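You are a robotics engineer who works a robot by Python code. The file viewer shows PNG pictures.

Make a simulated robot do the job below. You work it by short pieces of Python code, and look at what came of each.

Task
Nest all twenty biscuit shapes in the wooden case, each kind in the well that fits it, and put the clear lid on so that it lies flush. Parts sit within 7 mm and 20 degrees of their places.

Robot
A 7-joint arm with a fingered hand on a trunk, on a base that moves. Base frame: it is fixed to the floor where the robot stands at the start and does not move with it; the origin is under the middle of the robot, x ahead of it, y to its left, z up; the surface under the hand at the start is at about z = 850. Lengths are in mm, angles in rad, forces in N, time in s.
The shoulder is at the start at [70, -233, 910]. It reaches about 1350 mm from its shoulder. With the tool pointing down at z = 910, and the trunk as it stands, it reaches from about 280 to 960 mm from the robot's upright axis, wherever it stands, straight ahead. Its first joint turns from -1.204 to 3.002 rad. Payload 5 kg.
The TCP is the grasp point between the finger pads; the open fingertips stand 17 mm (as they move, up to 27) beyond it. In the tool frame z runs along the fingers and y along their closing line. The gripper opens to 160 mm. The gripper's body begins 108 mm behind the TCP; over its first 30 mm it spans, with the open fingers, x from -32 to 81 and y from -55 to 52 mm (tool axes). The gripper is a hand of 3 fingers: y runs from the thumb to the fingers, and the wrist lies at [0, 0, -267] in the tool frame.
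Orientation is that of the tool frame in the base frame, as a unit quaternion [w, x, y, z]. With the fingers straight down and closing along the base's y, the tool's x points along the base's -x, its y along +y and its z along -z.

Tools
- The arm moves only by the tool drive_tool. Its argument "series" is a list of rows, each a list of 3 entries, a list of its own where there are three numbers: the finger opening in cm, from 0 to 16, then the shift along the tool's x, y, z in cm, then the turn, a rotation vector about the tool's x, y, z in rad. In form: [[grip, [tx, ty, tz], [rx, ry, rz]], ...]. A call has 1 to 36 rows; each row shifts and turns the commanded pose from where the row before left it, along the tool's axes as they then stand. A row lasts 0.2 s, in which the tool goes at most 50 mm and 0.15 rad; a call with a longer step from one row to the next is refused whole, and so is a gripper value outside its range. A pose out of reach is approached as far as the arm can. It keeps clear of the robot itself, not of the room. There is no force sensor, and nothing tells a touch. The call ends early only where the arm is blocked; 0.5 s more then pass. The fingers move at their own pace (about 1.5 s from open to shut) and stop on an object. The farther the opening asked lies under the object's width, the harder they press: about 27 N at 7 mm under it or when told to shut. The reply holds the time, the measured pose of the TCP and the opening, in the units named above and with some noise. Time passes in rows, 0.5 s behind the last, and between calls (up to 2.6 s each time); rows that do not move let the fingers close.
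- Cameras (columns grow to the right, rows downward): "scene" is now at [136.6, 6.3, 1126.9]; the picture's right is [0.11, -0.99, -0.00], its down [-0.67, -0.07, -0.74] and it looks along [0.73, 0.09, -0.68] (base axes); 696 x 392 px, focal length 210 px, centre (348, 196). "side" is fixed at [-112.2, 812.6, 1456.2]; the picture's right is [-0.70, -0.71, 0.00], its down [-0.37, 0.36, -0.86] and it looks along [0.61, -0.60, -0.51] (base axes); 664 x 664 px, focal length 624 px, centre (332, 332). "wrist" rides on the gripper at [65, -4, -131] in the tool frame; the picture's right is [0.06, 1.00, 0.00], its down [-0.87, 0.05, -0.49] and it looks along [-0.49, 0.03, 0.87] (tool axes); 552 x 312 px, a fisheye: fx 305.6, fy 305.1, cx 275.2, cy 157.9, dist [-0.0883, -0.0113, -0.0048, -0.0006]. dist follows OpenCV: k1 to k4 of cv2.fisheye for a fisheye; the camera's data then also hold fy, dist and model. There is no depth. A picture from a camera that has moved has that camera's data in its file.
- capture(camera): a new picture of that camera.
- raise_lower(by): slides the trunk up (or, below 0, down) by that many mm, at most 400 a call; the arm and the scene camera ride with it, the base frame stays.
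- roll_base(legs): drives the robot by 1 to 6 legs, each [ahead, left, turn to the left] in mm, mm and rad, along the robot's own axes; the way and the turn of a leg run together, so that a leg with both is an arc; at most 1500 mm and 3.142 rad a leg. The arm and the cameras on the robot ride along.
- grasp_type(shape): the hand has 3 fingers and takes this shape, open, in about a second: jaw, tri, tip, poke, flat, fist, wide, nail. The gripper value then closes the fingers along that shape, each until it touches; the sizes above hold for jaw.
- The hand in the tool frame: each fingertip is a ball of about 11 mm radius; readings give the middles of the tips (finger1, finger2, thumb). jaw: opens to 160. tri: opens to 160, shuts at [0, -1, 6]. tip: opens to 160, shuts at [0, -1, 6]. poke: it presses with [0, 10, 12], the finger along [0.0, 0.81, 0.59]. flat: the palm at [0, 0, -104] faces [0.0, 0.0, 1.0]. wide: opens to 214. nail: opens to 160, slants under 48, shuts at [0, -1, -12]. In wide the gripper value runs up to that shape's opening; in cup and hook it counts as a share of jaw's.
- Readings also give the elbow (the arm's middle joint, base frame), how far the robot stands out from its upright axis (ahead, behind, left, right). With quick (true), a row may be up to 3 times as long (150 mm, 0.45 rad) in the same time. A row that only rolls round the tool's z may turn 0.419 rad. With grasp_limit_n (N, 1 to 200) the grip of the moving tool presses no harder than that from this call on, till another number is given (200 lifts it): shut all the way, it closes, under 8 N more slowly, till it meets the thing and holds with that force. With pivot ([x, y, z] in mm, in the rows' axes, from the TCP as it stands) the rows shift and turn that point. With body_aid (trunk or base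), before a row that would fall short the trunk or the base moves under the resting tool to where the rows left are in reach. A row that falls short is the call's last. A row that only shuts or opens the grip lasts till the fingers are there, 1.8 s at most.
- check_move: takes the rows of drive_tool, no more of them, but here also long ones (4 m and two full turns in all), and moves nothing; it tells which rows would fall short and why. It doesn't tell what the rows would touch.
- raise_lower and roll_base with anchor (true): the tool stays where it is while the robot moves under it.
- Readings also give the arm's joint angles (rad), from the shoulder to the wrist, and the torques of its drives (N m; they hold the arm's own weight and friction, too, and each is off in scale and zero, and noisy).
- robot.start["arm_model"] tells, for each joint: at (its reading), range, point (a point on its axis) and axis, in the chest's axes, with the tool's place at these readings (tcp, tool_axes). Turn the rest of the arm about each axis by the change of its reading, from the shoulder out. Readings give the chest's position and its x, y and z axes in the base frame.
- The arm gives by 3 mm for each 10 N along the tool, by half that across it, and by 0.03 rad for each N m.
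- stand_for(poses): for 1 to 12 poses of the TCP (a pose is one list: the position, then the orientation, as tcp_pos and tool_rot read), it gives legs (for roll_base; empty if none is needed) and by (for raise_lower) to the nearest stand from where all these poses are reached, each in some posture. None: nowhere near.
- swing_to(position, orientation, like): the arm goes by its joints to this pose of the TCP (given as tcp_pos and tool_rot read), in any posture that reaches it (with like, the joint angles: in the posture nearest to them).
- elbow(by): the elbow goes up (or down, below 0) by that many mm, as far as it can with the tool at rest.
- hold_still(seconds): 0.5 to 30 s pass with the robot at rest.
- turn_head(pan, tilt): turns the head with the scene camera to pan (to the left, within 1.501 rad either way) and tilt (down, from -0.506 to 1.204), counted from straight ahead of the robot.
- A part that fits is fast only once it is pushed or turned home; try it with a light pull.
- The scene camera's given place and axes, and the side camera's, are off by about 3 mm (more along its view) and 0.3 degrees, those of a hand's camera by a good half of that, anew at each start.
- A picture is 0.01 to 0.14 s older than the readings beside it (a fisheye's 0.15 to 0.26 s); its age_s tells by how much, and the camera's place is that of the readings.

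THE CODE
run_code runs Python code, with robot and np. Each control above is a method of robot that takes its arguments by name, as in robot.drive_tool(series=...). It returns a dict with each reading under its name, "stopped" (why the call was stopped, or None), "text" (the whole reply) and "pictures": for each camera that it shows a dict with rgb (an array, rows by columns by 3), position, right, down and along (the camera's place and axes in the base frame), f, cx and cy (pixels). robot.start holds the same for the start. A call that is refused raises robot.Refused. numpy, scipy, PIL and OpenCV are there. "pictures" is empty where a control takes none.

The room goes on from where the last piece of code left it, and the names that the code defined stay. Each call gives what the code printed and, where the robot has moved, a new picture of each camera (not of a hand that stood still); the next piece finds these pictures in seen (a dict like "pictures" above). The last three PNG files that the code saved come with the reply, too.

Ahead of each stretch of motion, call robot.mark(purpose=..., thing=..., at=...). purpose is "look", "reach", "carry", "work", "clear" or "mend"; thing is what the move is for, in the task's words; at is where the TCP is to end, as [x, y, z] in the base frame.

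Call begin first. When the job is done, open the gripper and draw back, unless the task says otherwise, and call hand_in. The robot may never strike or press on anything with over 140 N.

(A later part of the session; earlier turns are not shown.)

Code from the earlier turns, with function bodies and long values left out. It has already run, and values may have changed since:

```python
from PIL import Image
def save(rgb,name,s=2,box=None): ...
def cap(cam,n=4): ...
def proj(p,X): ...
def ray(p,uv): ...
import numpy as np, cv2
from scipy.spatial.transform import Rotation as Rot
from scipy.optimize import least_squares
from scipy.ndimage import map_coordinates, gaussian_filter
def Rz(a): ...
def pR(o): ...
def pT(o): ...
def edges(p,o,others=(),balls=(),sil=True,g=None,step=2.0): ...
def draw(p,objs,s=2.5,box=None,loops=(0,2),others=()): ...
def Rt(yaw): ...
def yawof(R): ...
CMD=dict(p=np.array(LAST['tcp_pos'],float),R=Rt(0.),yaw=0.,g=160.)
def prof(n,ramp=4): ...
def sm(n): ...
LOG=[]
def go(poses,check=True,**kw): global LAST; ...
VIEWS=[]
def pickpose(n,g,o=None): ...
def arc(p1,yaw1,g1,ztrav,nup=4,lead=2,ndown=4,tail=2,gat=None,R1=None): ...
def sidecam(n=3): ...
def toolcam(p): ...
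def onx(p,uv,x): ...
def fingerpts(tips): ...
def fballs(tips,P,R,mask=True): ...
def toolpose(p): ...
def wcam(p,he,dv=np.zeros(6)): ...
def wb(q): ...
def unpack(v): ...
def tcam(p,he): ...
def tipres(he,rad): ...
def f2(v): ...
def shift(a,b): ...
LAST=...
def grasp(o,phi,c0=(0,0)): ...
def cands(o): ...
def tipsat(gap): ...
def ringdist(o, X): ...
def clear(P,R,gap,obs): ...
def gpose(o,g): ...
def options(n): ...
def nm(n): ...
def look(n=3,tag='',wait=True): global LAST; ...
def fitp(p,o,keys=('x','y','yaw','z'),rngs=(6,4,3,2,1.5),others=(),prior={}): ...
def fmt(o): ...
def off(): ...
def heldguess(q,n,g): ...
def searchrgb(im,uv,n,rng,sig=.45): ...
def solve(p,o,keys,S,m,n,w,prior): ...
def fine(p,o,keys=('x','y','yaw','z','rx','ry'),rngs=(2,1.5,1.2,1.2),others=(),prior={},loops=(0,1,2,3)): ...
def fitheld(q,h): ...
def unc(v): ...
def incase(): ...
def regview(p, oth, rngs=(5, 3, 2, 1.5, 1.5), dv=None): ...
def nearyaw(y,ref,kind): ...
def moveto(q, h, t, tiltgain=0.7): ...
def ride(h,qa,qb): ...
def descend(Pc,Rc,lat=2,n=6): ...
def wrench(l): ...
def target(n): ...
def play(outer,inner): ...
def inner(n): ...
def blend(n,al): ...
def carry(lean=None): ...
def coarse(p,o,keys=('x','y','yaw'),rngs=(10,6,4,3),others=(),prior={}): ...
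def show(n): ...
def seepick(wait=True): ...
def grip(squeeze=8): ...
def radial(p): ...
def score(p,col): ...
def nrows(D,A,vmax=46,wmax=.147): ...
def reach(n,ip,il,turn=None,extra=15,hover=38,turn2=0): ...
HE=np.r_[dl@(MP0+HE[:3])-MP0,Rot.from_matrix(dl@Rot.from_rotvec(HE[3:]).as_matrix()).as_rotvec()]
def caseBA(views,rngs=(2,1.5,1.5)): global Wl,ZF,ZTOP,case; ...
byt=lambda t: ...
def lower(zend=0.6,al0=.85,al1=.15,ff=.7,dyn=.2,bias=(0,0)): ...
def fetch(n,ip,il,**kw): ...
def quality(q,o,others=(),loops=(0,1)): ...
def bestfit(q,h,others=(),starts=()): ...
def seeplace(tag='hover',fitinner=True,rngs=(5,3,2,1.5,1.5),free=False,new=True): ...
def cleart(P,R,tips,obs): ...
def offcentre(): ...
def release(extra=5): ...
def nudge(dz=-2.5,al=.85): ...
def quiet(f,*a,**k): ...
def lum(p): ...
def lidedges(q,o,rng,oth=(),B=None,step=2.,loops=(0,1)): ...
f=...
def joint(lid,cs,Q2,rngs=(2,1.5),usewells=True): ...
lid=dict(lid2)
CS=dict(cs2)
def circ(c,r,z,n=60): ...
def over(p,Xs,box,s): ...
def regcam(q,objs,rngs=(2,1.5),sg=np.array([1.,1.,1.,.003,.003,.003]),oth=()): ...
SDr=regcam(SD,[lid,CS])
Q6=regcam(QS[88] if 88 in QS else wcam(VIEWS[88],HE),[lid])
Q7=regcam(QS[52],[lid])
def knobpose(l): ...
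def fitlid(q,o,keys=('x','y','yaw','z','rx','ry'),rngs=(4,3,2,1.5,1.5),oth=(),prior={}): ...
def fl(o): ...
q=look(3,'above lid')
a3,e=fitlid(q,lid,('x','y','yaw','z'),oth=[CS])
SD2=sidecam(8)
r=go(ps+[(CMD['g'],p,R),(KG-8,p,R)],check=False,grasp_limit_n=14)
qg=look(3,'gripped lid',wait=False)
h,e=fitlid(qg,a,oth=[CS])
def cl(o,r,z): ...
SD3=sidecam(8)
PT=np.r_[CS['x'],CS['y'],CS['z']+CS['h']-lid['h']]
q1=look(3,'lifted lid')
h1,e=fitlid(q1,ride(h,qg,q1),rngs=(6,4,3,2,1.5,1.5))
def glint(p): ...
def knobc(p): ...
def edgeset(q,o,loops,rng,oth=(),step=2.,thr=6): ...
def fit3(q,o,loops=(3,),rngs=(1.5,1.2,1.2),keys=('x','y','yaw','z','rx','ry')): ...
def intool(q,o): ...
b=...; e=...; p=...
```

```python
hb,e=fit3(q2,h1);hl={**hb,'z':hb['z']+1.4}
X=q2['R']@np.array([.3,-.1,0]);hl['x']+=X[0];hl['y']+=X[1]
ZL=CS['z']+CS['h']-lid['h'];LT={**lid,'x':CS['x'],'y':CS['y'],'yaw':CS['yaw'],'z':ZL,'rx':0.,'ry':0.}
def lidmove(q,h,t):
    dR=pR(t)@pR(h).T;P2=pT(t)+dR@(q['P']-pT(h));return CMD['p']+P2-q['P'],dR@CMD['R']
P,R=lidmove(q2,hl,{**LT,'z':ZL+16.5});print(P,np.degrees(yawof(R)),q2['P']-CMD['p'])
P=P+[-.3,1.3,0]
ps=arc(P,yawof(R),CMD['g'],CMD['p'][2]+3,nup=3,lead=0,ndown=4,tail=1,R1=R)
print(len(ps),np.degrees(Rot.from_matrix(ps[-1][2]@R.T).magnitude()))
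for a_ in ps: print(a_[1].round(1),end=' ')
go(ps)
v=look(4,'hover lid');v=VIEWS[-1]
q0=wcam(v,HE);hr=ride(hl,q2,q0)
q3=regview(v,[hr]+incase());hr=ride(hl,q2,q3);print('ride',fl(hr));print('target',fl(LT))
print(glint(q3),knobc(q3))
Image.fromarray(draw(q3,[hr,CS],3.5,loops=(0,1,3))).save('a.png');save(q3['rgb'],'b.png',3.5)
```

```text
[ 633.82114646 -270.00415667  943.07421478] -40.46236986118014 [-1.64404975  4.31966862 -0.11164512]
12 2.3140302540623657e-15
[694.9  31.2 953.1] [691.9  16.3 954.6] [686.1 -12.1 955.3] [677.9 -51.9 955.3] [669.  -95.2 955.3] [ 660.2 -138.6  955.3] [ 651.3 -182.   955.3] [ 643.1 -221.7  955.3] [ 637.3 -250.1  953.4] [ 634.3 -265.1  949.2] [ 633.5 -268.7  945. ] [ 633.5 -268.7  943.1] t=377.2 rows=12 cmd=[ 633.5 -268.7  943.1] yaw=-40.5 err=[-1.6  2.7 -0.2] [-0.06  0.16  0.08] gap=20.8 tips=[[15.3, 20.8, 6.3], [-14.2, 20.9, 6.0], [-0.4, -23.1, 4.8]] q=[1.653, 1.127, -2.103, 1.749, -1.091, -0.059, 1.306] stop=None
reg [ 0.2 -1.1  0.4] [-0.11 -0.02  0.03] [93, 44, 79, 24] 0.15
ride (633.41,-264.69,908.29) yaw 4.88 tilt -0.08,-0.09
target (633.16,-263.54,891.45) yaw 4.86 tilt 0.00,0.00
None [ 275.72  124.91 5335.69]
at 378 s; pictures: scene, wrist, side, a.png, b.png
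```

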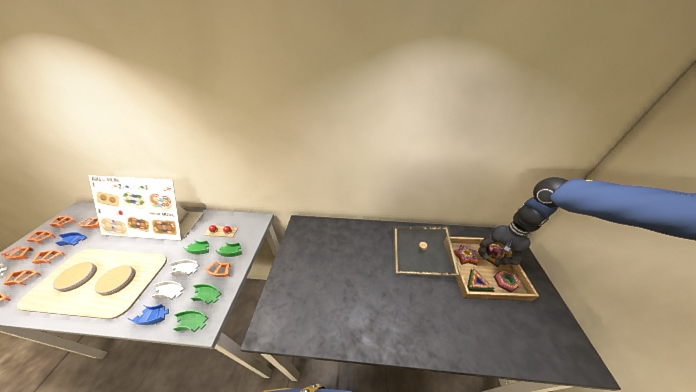

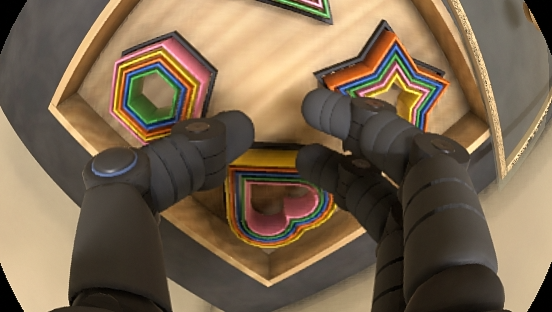

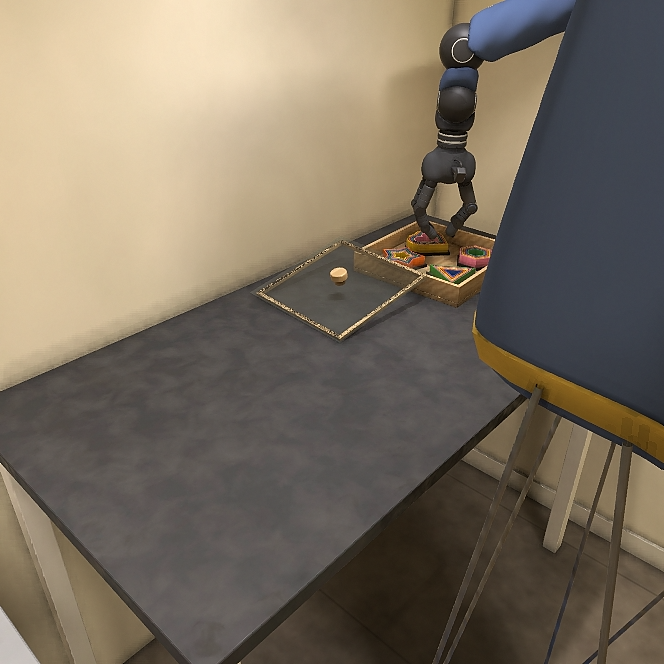

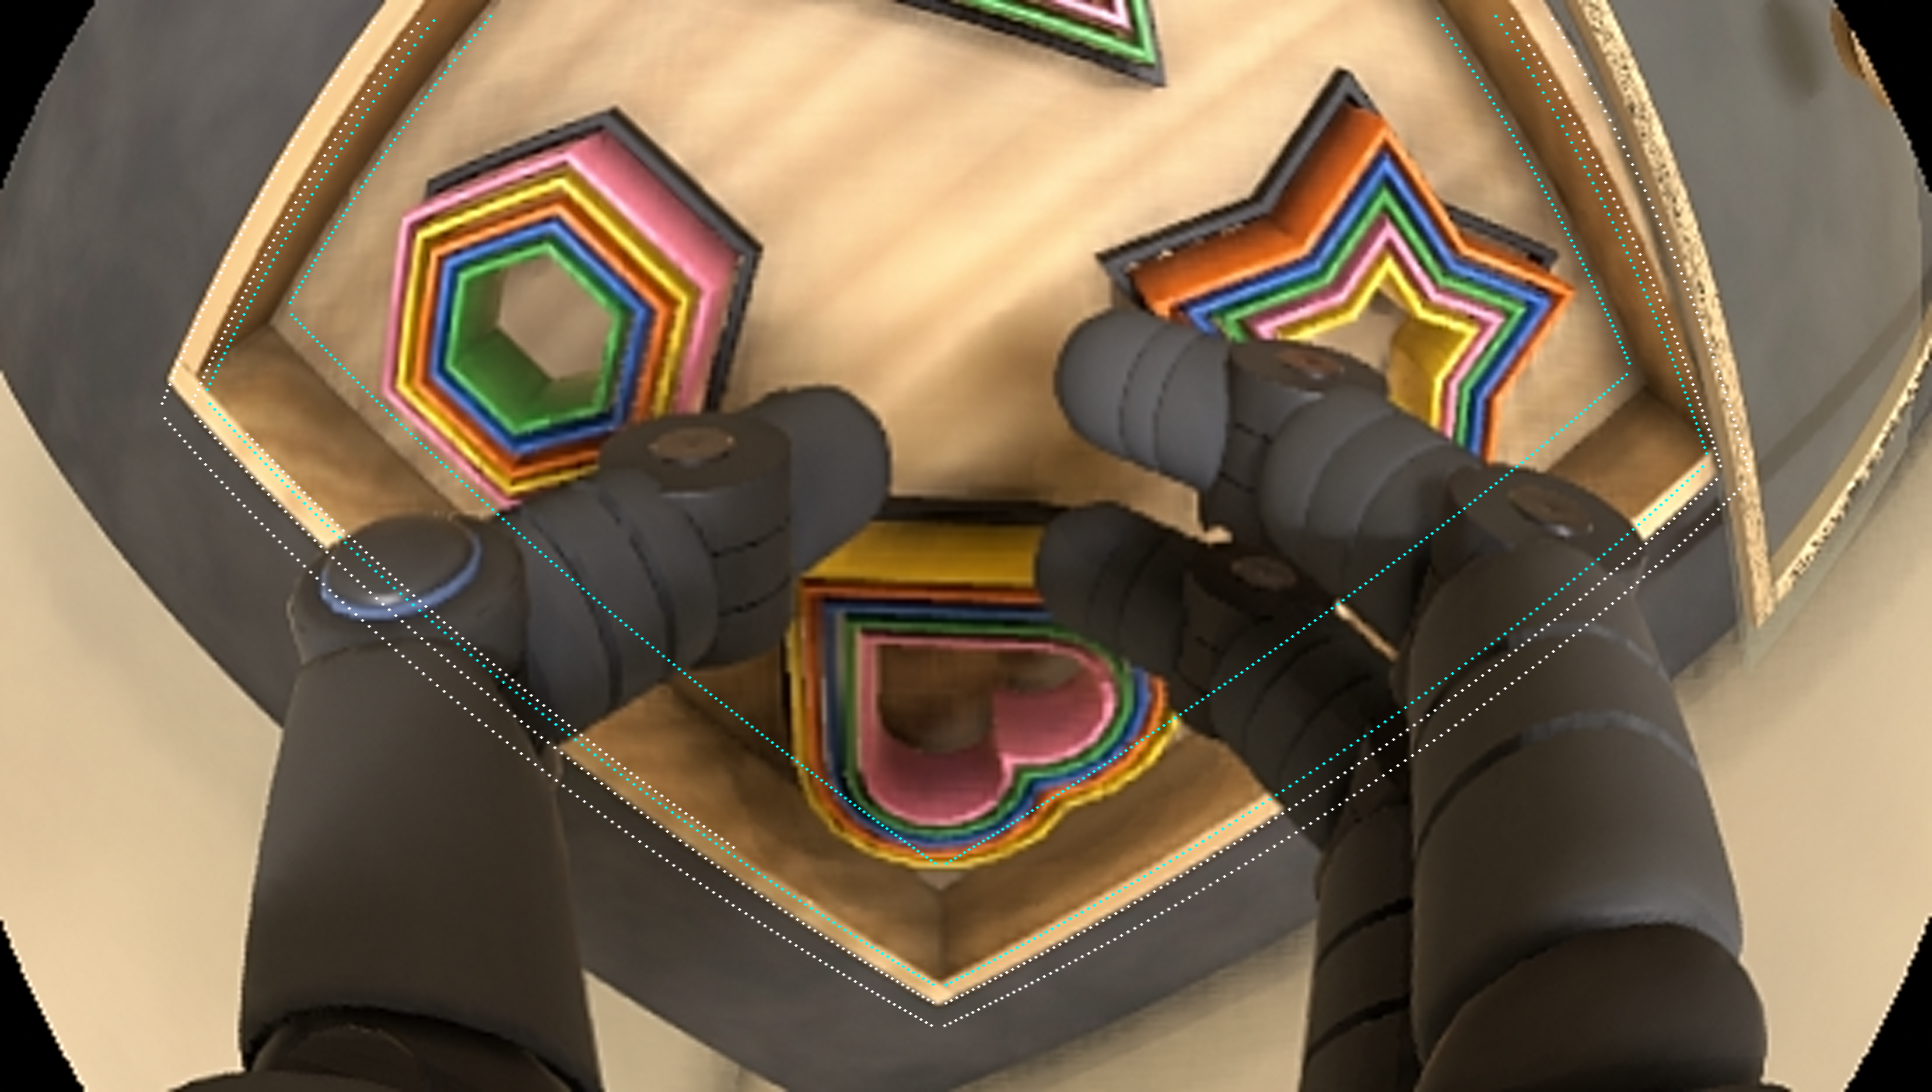

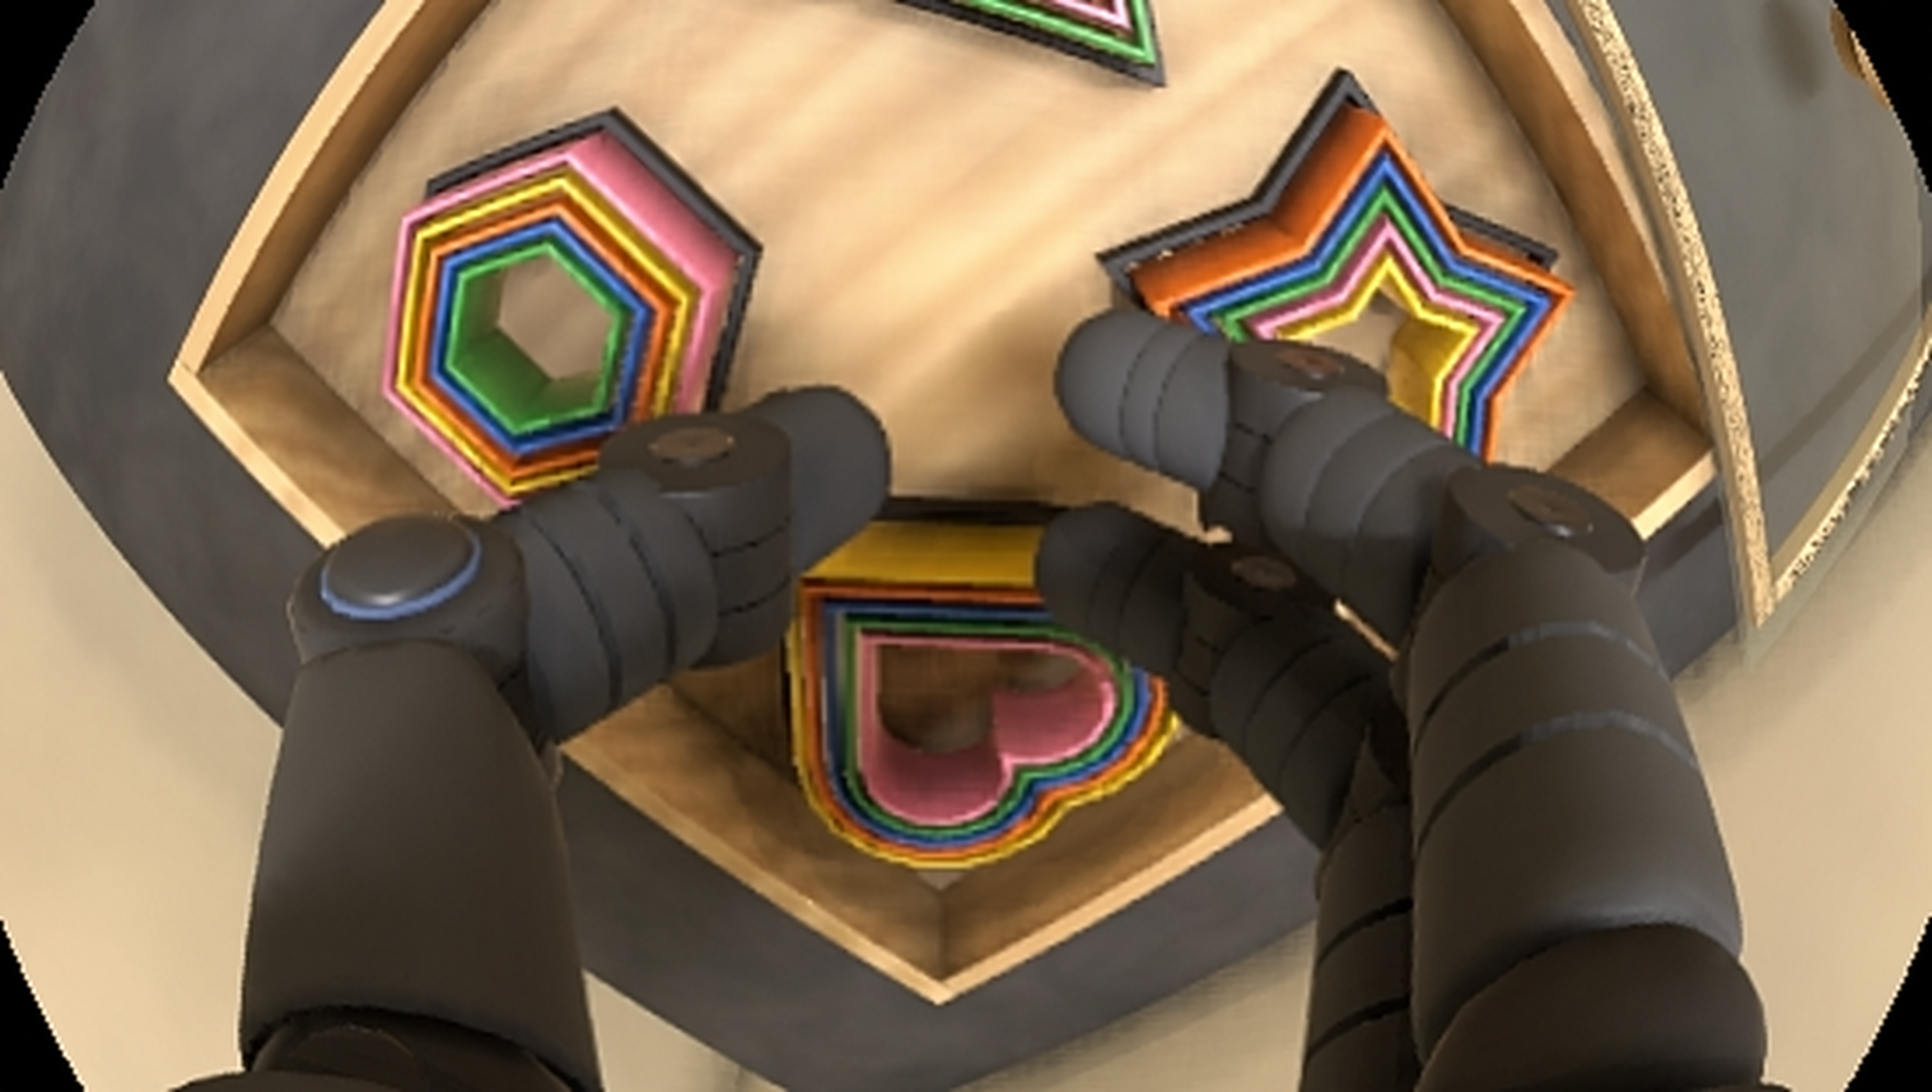

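```python
SD4=sidecam(12);SC4=cap('scene',8)
save(SD4['rgb'],'a.png',7,(235,205,505,360));save(SC4['rgb'],'b.png',10,(385,215,545,305))
for c_,l_ in LOG[-7:]: print(c_['p'].round(),round(c_['g'],1),l_['finger_gap'],l_['joint torques'],l_['joint angles'])
for v_ in VIEWS:
    if v_['tag'].startswith('gripped'): print(v_['tag'],round(v_['cmd']['g']+8,1),v_['last']['finger_gap'],round(v_['cmd']['g']+8-v_['last']['finger_gap'],1),np.round(v_['tips'][:,1:].ravel(),1))
```

```text
[ 548. -225.  899.] 74.6 78.2 [31.4, 1.91, 17.47, -0.11, -0.21, -0.08, 0.15] [1.532, 1.159, -2.096, 1.895, -1.04, -0.187, 1.127]
[ 548. -225.  891.] 74.6 78.2 [32.58, 2.15, 17.28, 0.15, -0.23, -0.08, 0.17] [1.529, 1.148, -2.114, 1.883, -1.018, -0.185, 1.133]
[ 548. -225.  891.] 87.6 86.6 [31.92, 2.23, 17.15, -0.26, -0.26, -0.01, 0.16] [1.531, 1.148, -2.114, 1.883, -1.018, -0.185, 1.133]
[695.  36. 918.] 49.0 49.0 [48.13, 1.58, 18.98, -1.53, -0.17, -0.04, 0.2] [1.494, 0.663, -1.965, 1.698, -1.143, -0.119, 1.861]
[696.  35. 886.] 22.0 24.2 [48.87, 1.79, 19.08, -1.19, -0.08, -0.16, 0.18] [1.468, 0.648, -1.988, 1.663, -1.103, -0.129, 1.841]
[696.  35. 952.] 22.0 23.0 [49.55, 0.58, 20.04, -1.82, -0.32, 0.06, 0.13] [1.539, 0.677, -1.953, 1.737, -1.182, -0.093, 1.883]
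[ 634. -269.  943.] 22.0 20.8 [35.54, -2.92, 18.77, -2.34, -0.24, -0.12, 0.22] [1.653, 1.127, -2.103, 1.749, -1.091, -0.059, 1.306]
gripped hex1 44.2 43.1 1.1 [ 32.5   6.5  32.3   5.3 -31.9   3.7]
gripped hex2 52.4 50.0 2.4 [ 35.5   5.7  36.1   5.2 -35.8   5. ]
gripped hex3 60.4 57.5 2.9 [ 40.    5.5  39.1   6.1 -41.2   5. ]
gripped hex4 68.4 65.3 3.1 [ 43.9   5.3  43.6   5.8 -43.3   4.5]
gripped heart0 55.9 53.6 2.3 [ 38.2   6.7  38.2   5.9 -38.7   4.6]
gripped heart1 64.3 61.5 2.8 [ 42.2   5.6  42.1   5.8 -42.2   5.5]
gripped heart2 72.2 69.3 2.9 [ 45.    5.9  45.9   6.  -45.9   3.7]
gripped heart3 80.2 76.7 3.5 [ 50.1   6.2  48.8   5.6 -49.9   4.6]
gripped heart4 88.3 84.0 4.3 [ 49.7   6.5  49.3   6.1 -56.8   5.5]
gripped star0 24.7 23.7 1.0 [ 22.    5.9  22.2   6.5 -21.7   3.9]
gripped star1 35.5 32.7 2.8 [ 27.3   6.   26.6   5.8 -25.8   4.5]
gripped star2 46.5 43.8 2.7 [ 32.    5.9  32.9   5.6 -32.6   4.5]
gripped star3 57.5 54.4 3.1 [ 37.2   6.   36.5   6.1 -38.4   3.9]
gripped star4 68.5 64.2 4.3 [ 42.1   5.4  43.3   5.9 -44.    4.1]
gripped tri0 35.6 33.3 2.3 [ 26.    6.   28.5   5.9 -27.3   3.6]
gripped tri1 46.6 44.8 1.8 [ 33.4   6.4  32.7   5.8 -32.7   4.7]
gripped tri2 58.6 55.9 2.7 [ 38.5   5.5  38.7   5.4 -38.6   4.4]
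gripped tri3 70.6 67.2 3.4 [ 43.4   5.8  45.    5.8 -45.2   4.2]
gripped tri4 82.6 78.8 3.8 [ 49.7   6.2  50.1   6.1 -51.9   3.7]
gripped lid 30.0 24.2 5.8 [ 22.6   5.7  22.    6.  -22.5   4.6]
at 378 s; pictures: a.png, b.png
```

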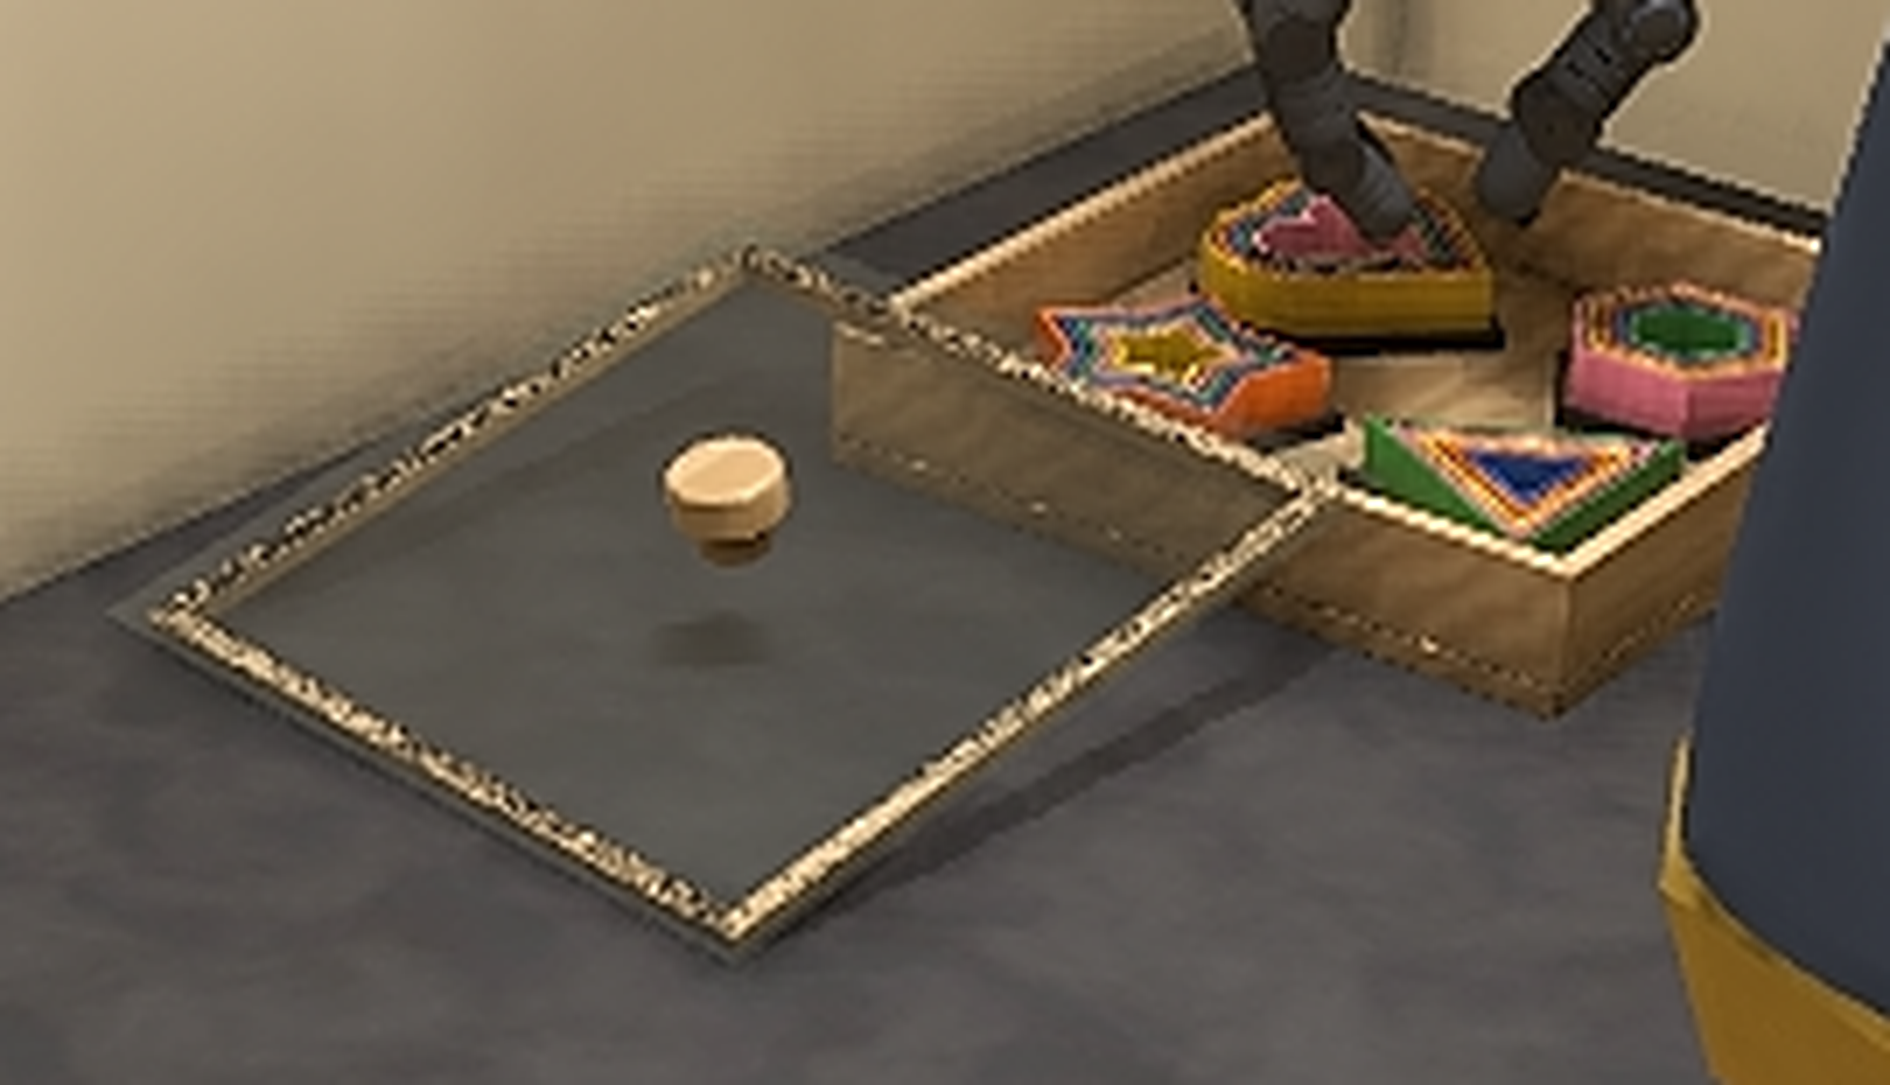

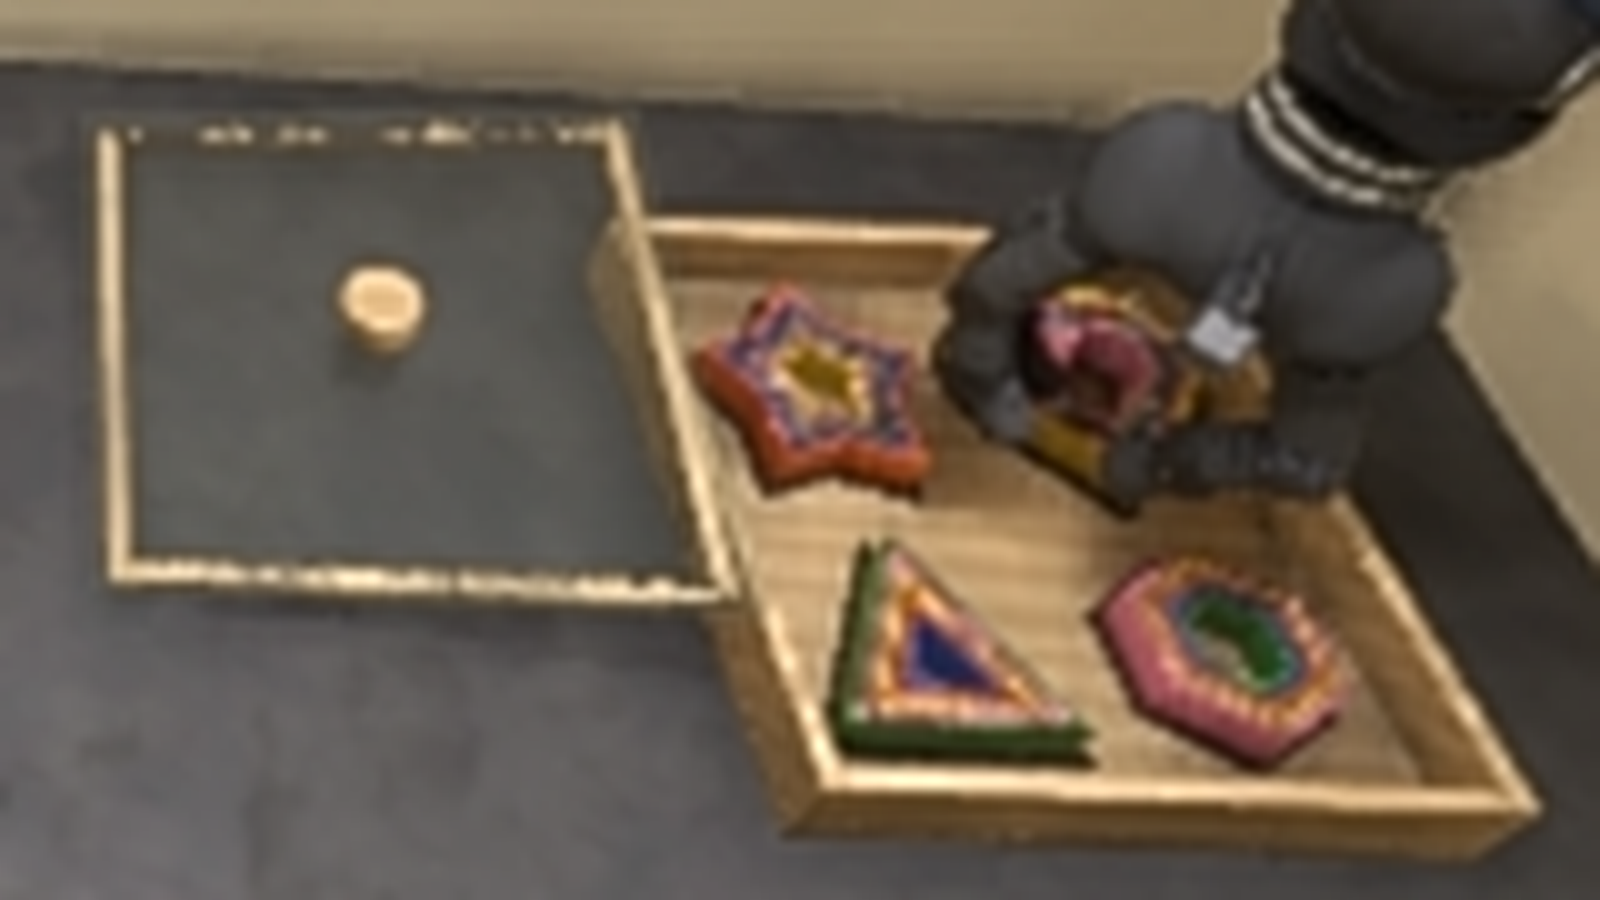

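```python
def withcam(p,ref): return {**p,**{k:ref[k] for k in('position','right','down','along')}}
S2r=withcam(SD2,SDr);S4r=withcam(SD4,SDr)
for nm_,p in(('before',S2r),('after',S4r)):
    o={**CS,'rx':0.,'ry':0.}
    for rng in(2,1.5):
        S_,m,n=lidedges(p,o,rng,());u=m;k=(u[:,0]>428)|(u[:,1]<238);k&=(u[:,0]<482)&((u[:,0]<405)|(u[:,0]>428));S_=tuple(a[k] for a in S_)
        o,res=solve(p,o,('x','y','yaw'),S_,m[k],n[k],np.ones(k.sum()),{})
    print(nm_,fl(o),k.sum(),np.median(abs(res)).round(2))
# lid corners (outer top corners of the lip) in the side picture and the hand picture
cs_px=np.array([[748,246],[152,618],[735,940],[1343,487]])/7+[235,205]-.5+1/14
def corners(o,d=None,z=None):
    d=o['d'] if d is None else d;return np.array([[d,-d,0],[d,d,0],[-d,d,0],[-d,-d,0]])@pR(o).T+pT(o)+pR(o)[:,2]*(o['h'] if z is None else z)
ks=('x','y','z','yaw','rx','ry')
def f(v):
    o={**lid,**dict(zip(ks,v))};C=corners(o);kt=pT(o)+pR(o)[:,2]*35.2
    return np.r_[(proj(S4r,C)-cs_px).ravel(),(proj(S4r,kt[None])[0]-(np.array([724,472])/7+[235,205]-.43))*2,(proj(q3,C[:1])[0]-(np.array([1757,628])/3.5-.36))*.7]
r=least_squares(f,[690,-10,875,.05,-.17,0],x_scale=[1,1,1,.01,.01,.01]);lt={**lid,**dict(zip(ks,r.x))};print(fl(lt),r.fun.round(1))
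def incs(X): return (X-[CS['x'],CS['y'],0])@Rz(CS['yaw'])
print(incs(corners(lt,z=-1)).round(1));print(incs(corners(lt,d=133)).round(1))
Image.fromarray(draw(S4r,[lt,CS],7,(235,205,505,360),loops=(0,1))).save('a.png')
Image.fromarray(draw(q3,[lt,CS],9,(410,0,552,200),loops=(0,1,2))).save('b.png');save(q3['rgb'],'c.png',9,(410,0,552,200))
```

```text
Traceback (most recent call last):
  File "code99", line 6, in <module>
    S_,m,n=lidedges(p,o,rng,());u=m;k=(u[:,0]>428)|(u[:,1]<238);k&=(u[:,0]<482)&((u[:,0]<405)|(u[:,0]>428));S_=tuple(a[k] for a in S_)
    ^^^^^^
TypeError: cannot unpack non-iterable NoneType object
at 378 s; pictures: none, as the robot has not moved
```

```python
for nm_,box in(('near corner',(440,280,478,308)),('far corner',(432,214,470,224)),('shapes',(432,246,478,278))):
    a_=SD2['rgb'][box[1]:box[3],box[0]:box[2]].mean(2)
    yy,xx=np.mgrid[box[1]:box[3],box[0]:box[2]]
    r=least_squares(lambda v:(map_coordinates(SD4['rgb'].mean(2),[yy+v[1],xx+v[0]],order=3)*v[2]+v[3]-a_).ravel(),[0.01,0.01,1,0],loss='soft_l1',f_scale=5,diff_step=None,x_scale=[1,1,.1,10]);print(nm_,r.x.round(2))
cs_px=np.array([[748,246],[152,618],[735,940],[1343,487]])/7+[235,205]-.5+1/14
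def corners(o,d=None,z=None):
    d=o['d'] if d is None else d;return np.array([[d,-d,0],[d,d,0],[-d,d,0],[-d,-d,0]])@pR(o).T+pT(o)+pR(o)[:,2]*(o['h'] if z is None else z)
ks=('x','y','z','yaw','rx','ry')
def f(v):
    o={**lid,**dict(zip(ks,v))};C=corners(o);kt=pT(o)+pR(o)[:,2]*35.2
    return np.r_[(proj(S4r,C)-cs_px).ravel(),(proj(S4r,kt[None])[0]-(np.array([724,472])/7+[235,205]-.43))*2,(proj(q3,C[:1])[0]-(np.array([1757,628])/3.5-.36))*.7]
r=least_squares(f,[690,-10,875,.05,-.17,0],x_scale=[1,1,1,.01,.01,.01]);lt={**lid,**dict(zip(ks,r.x))};print(fl(lt),r.fun.round(1))
def incs(X): return (X-[CS['x'],CS['y'],0])@Rz(CS['yaw'])
print(incs(corners(lt,z=-1)).round(1));print(incs(corners(lt,d=133)).round(1))
Image.fromarray(draw(S4r,[lt,CS],7,(235,205,505,360),loops=(0,1))).save('a.png')
Image.fromarray(draw(q3,[lt,CS],9,(410,0,552,200),loops=(0,1,2))).save('b.png');save(q3['rgb'],'c.png',9,(410,0,552,200))
```

```text
near corner [-0.    0.    1.    0.92]
far corner [-7.0000e-02  2.0000e-02  2.0000e-02  1.2401e+02]
shapes [0.01 0.01 0.86 5.42]
(684.19,-8.80,876.00) yaw -1.60 tilt -11.67,0.51 [-0.6 -0.4 -0.4  0.3 -0.3  0.1  0.5  0.   0.2 -0.2 -0.4 -0.2]
[[182.  114.6 899.7]
 [209.3 356.  849.5]
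 [-37.2 384.  850.3]
 [-64.4 142.6 900.5]]
[[190.1 106.3 908.5]
 [219.4 365.2 854.7]
 [-44.9 395.2 855.5]
 [-74.2 136.3 909.4]]
at 378 s; pictures: a.png, b.png, c.png
```

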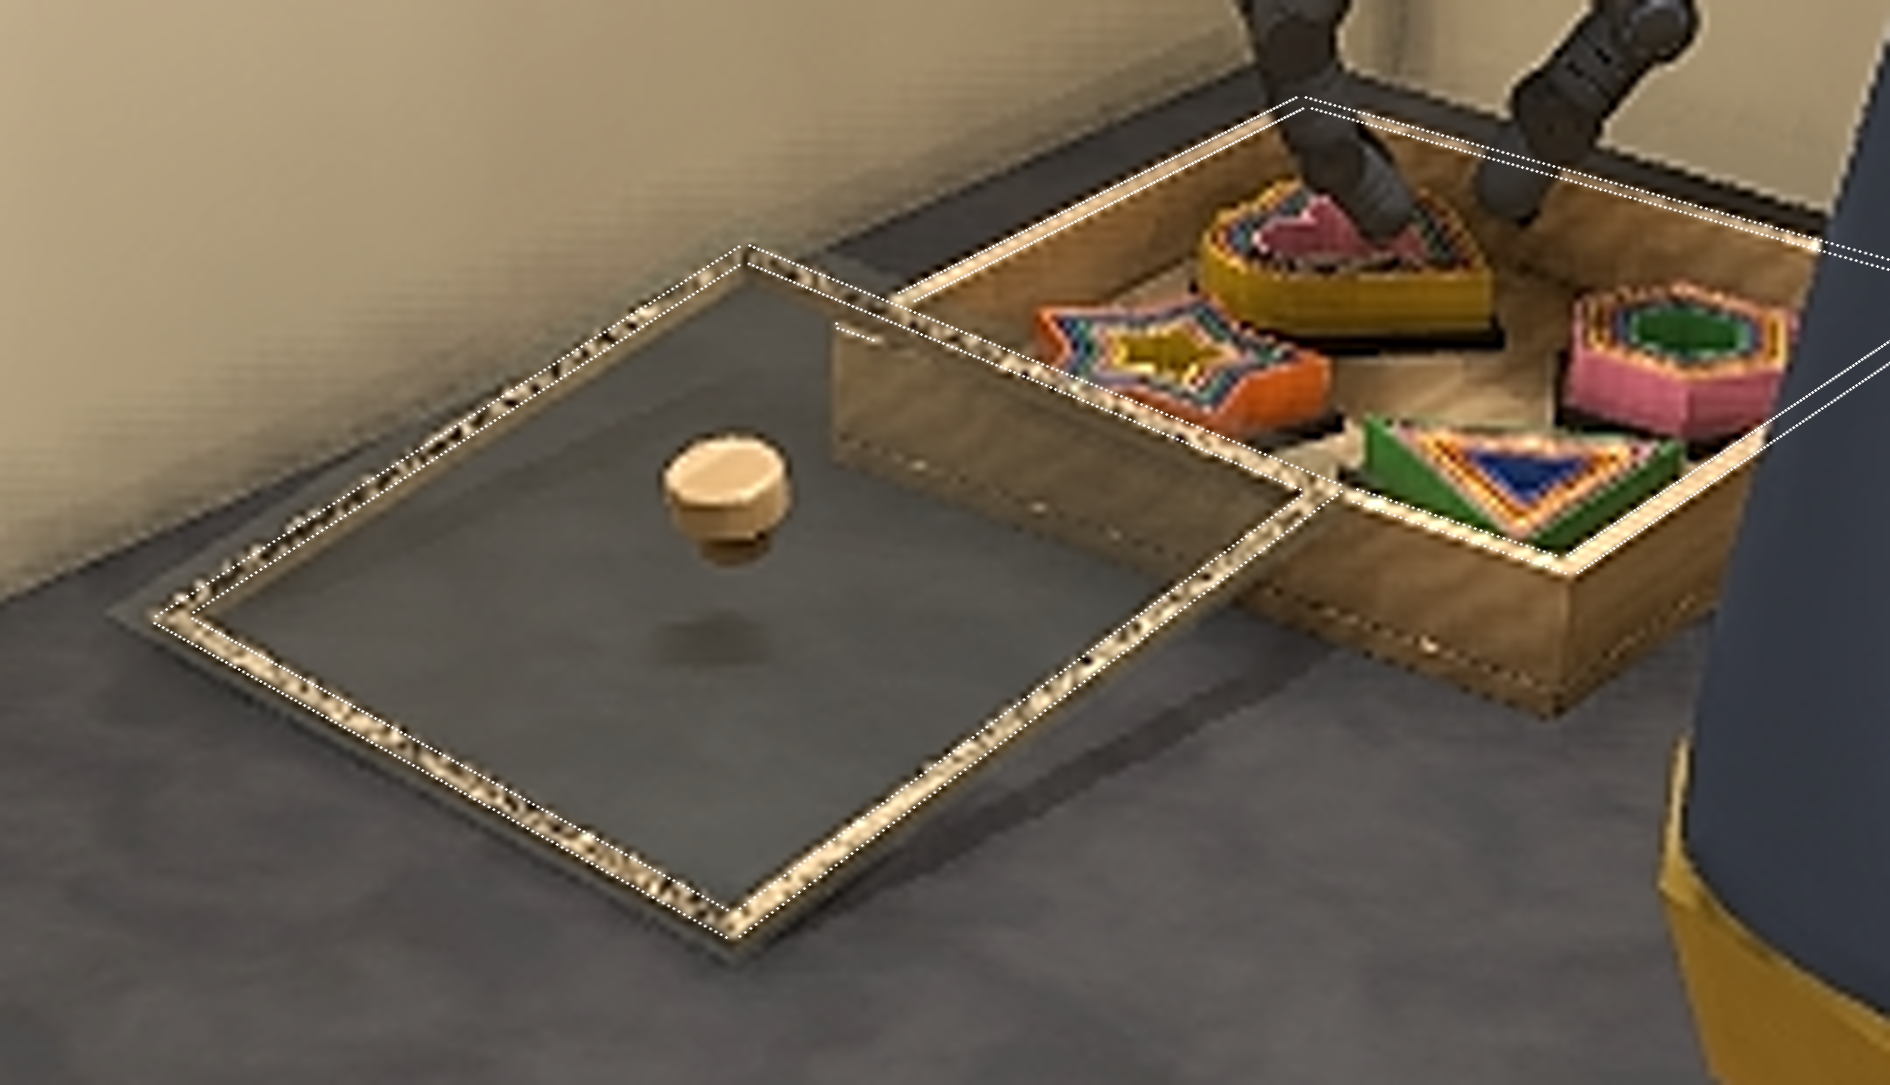

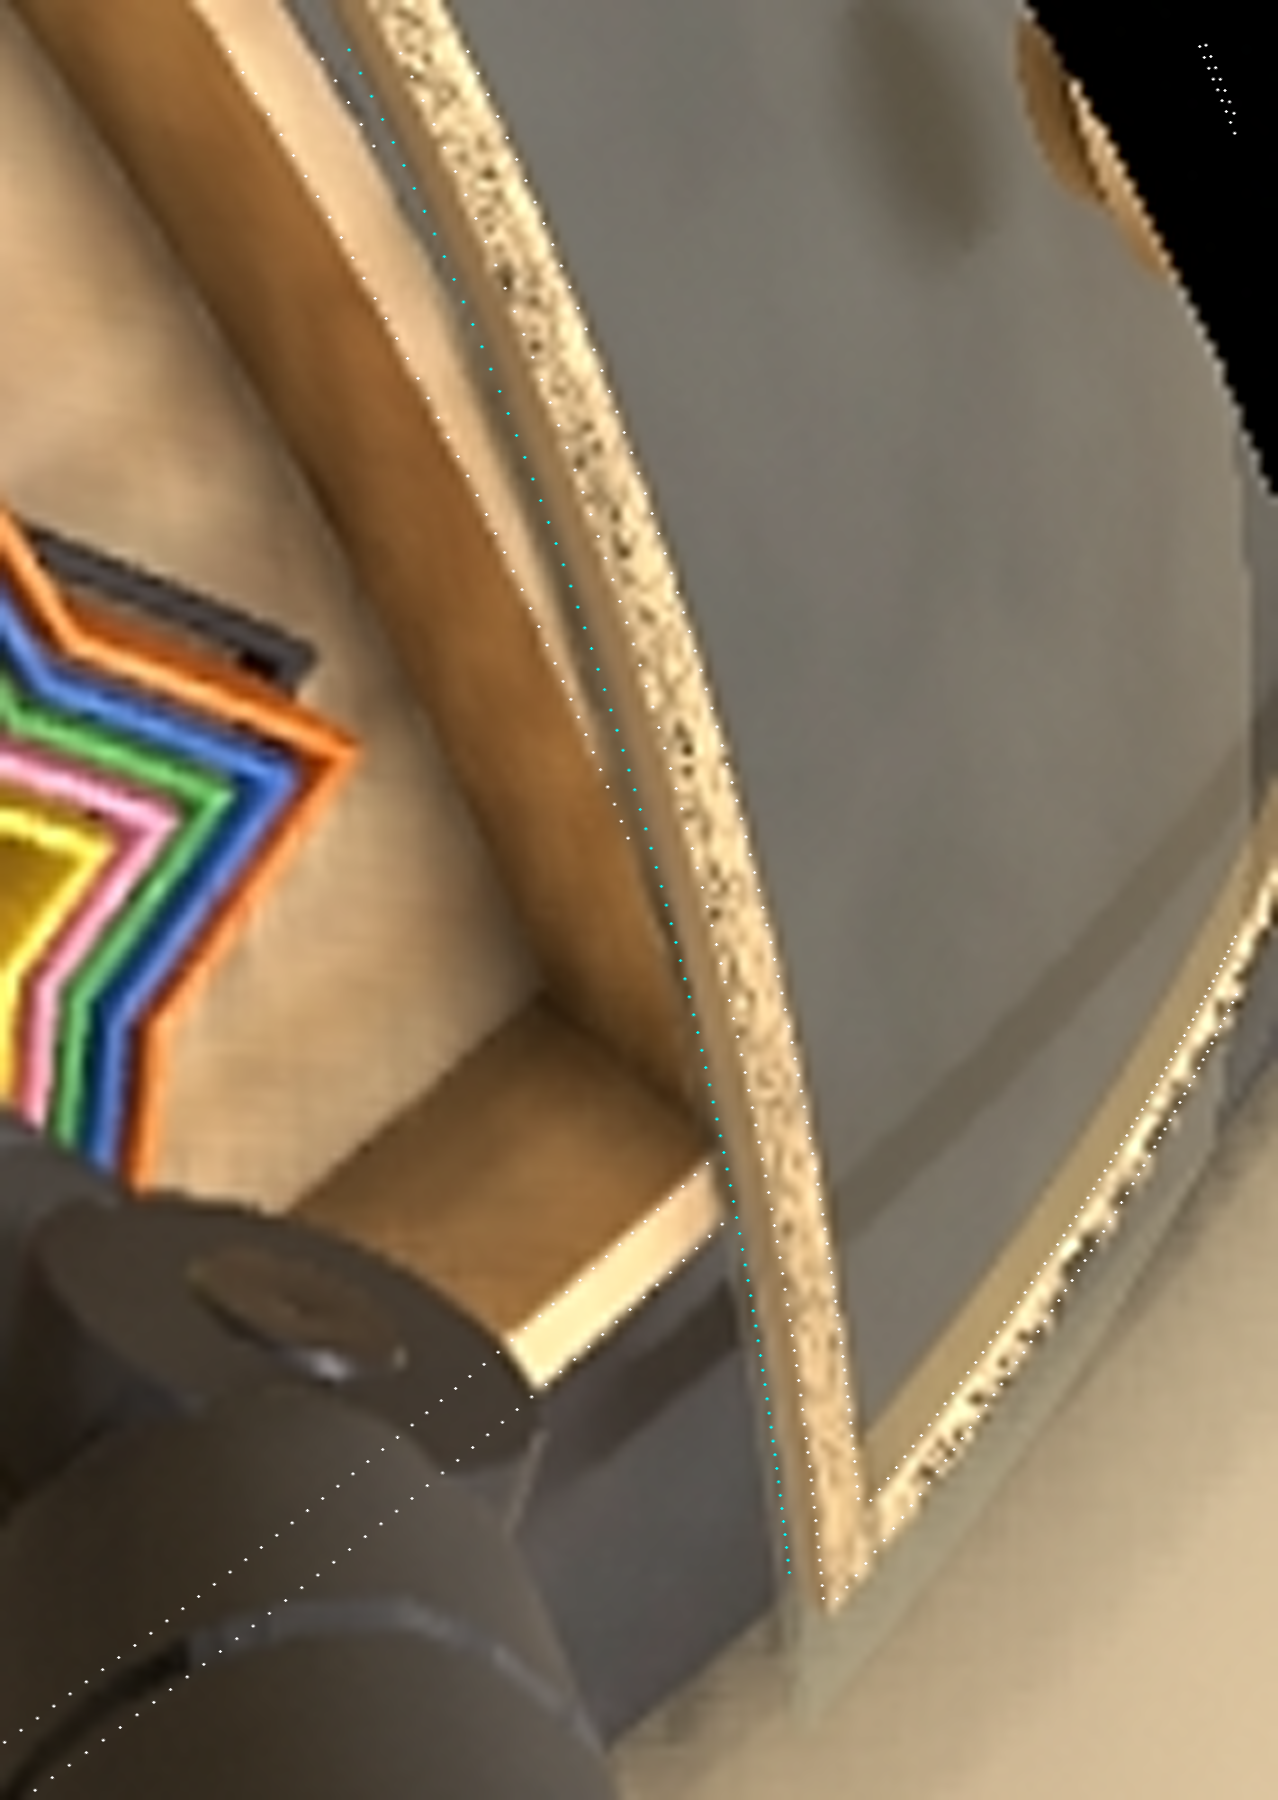

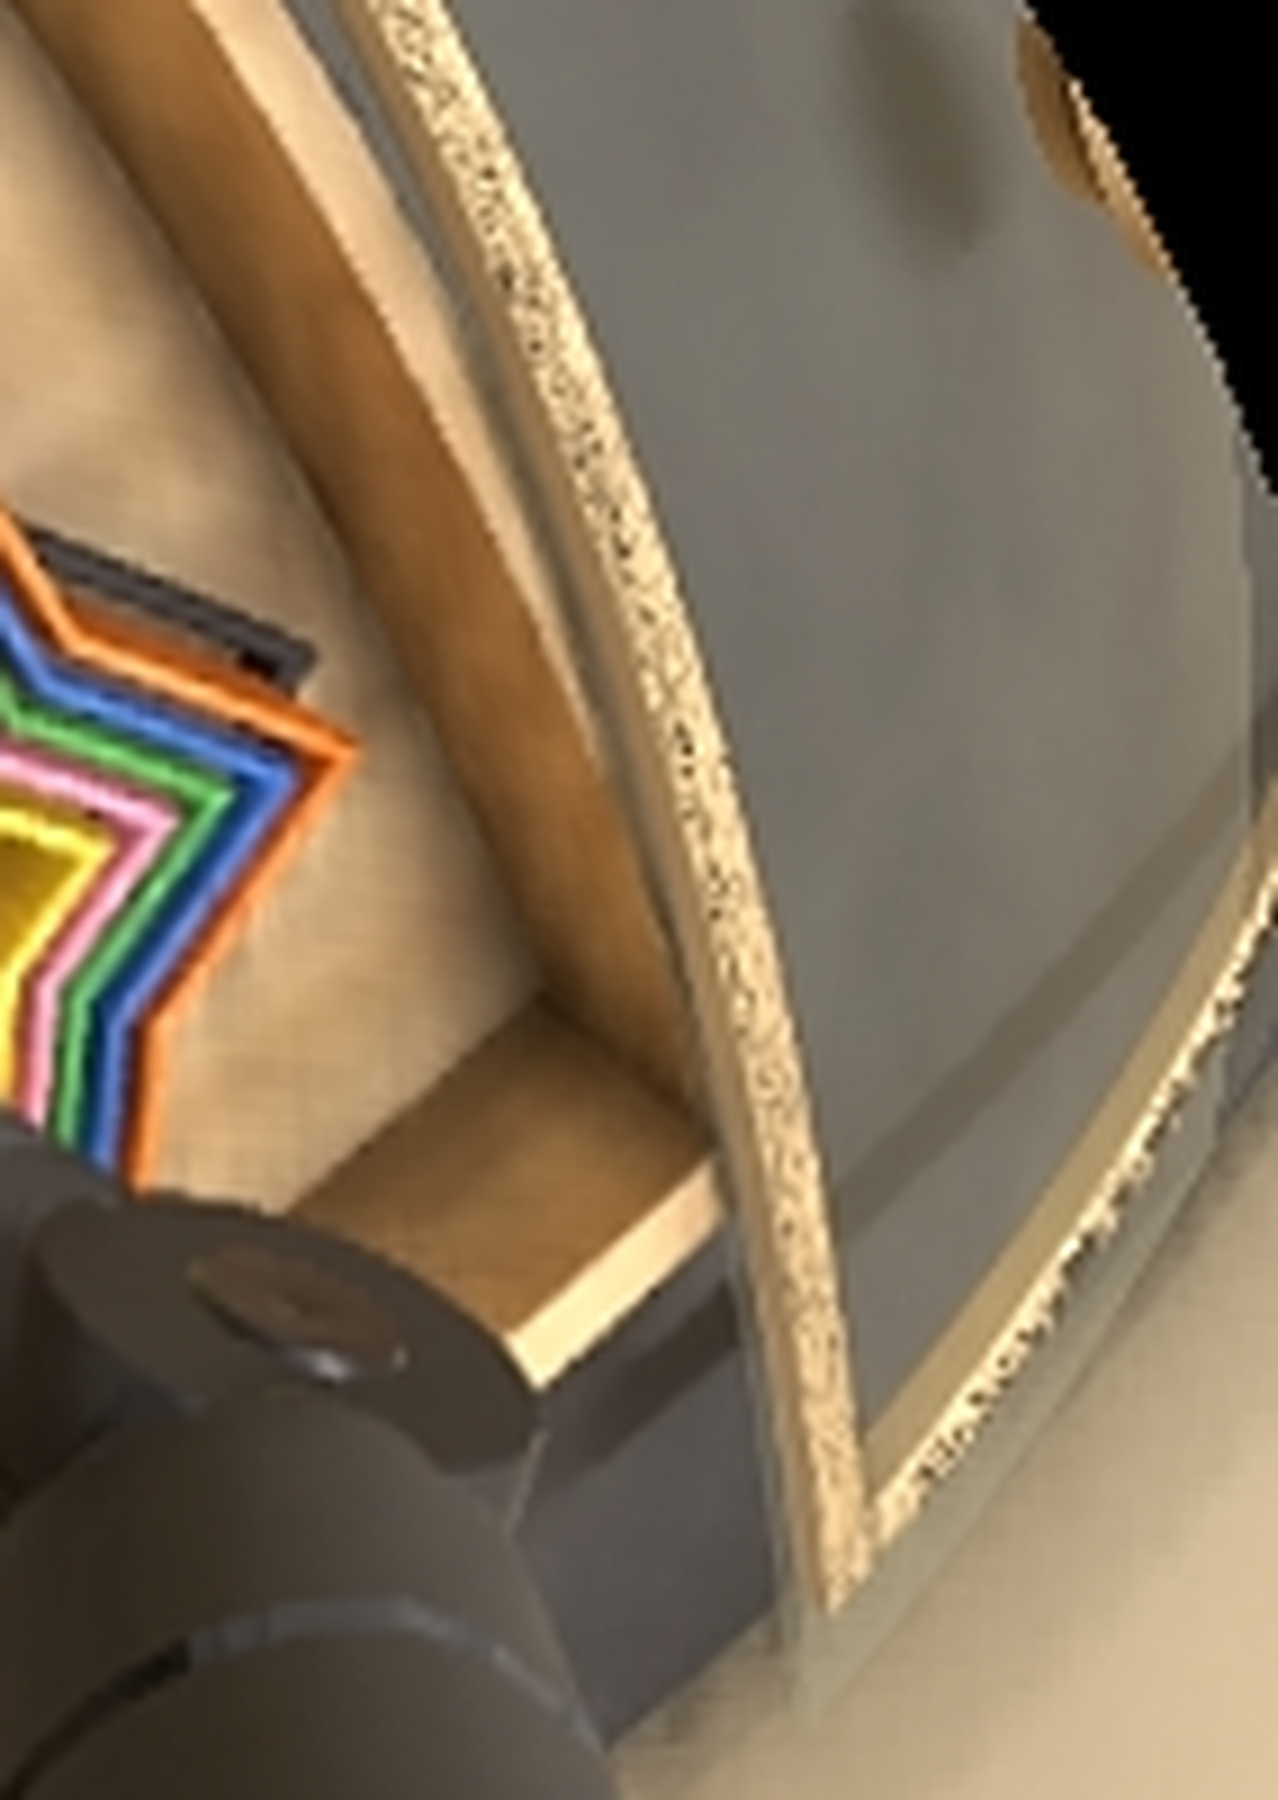

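```python
S3r=withcam(SD3,SDr)
for nm_,u,xt in(('thumb nail',(765,582),0.),('finger nail',(415,624),15.),('thumb low',(725,560),0.)):
    u=np.array(u)/14+[280,255]-.46;d=ray(S3r,u);o=S3r['position'];n=qg['R'][:,0];t=((qg['P']+xt*n-o)@n)/(d@n);X=o+t*d;print(nm_,(qg['R'].T@(X-qg['P'])).round(1),X[2].round(1))
ims=[]
for p,o,w,s in((SDr,lid,16,20),(S4r,lt,16,20),(Q6,lid,20,16),(Q7,lid,20,16)):
    o={'rx':0.,'ry':0.,**o}
    Xs=[(cl(o,17,35.2),(255,0,0)),(cl(o,17,22.6),(0,255,0)),(cl(o,11,10.1),(0,255,255))]
    u=proj(p,cl(o,0,24))[0].round().astype(int);H_,W_=p['rgb'].shape[:2];u=np.clip(u,w,[W_-w,H_-w])
    p={**p,'rgb':255*(p['rgb']/255)**.7}
    ims.append(over(p,Xs,(u[0]-w,u[1]-w,u[0]+w,u[1]+w),s))
Image.fromarray(np.vstack([np.hstack(ims[:2]),np.hstack(ims[2:])])).save('a.png')
T=qg['tips']@qg['R'].T+qg['P'];a_=np.linspace(0,2*np.pi,40)[:,None]
Xs=[(t+11*(np.cos(a_)*S3r['right']+np.sin(a_)*S3r['down']),(255,255,0)) for t in T]+[(cl(h,17,35.2),(255,0,0)),(cl(h,17,22.6),(0,255,0)),(cl(h,11,10.1),(0,255,255))]
Image.fromarray(over({**S3r,'rgb':255*(S3r['rgb']/255)**.6},Xs,(295,270,345,310),26)).save('b.png')
```

```text
thumb nail [ -0.  -27.8  19.5] 868.1
finger nail [15.  21.2 19.8] 867.7
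thumb low [  0.  -22.1  16.1] 871.4
at 378 s; pictures: a.png, b.png
```

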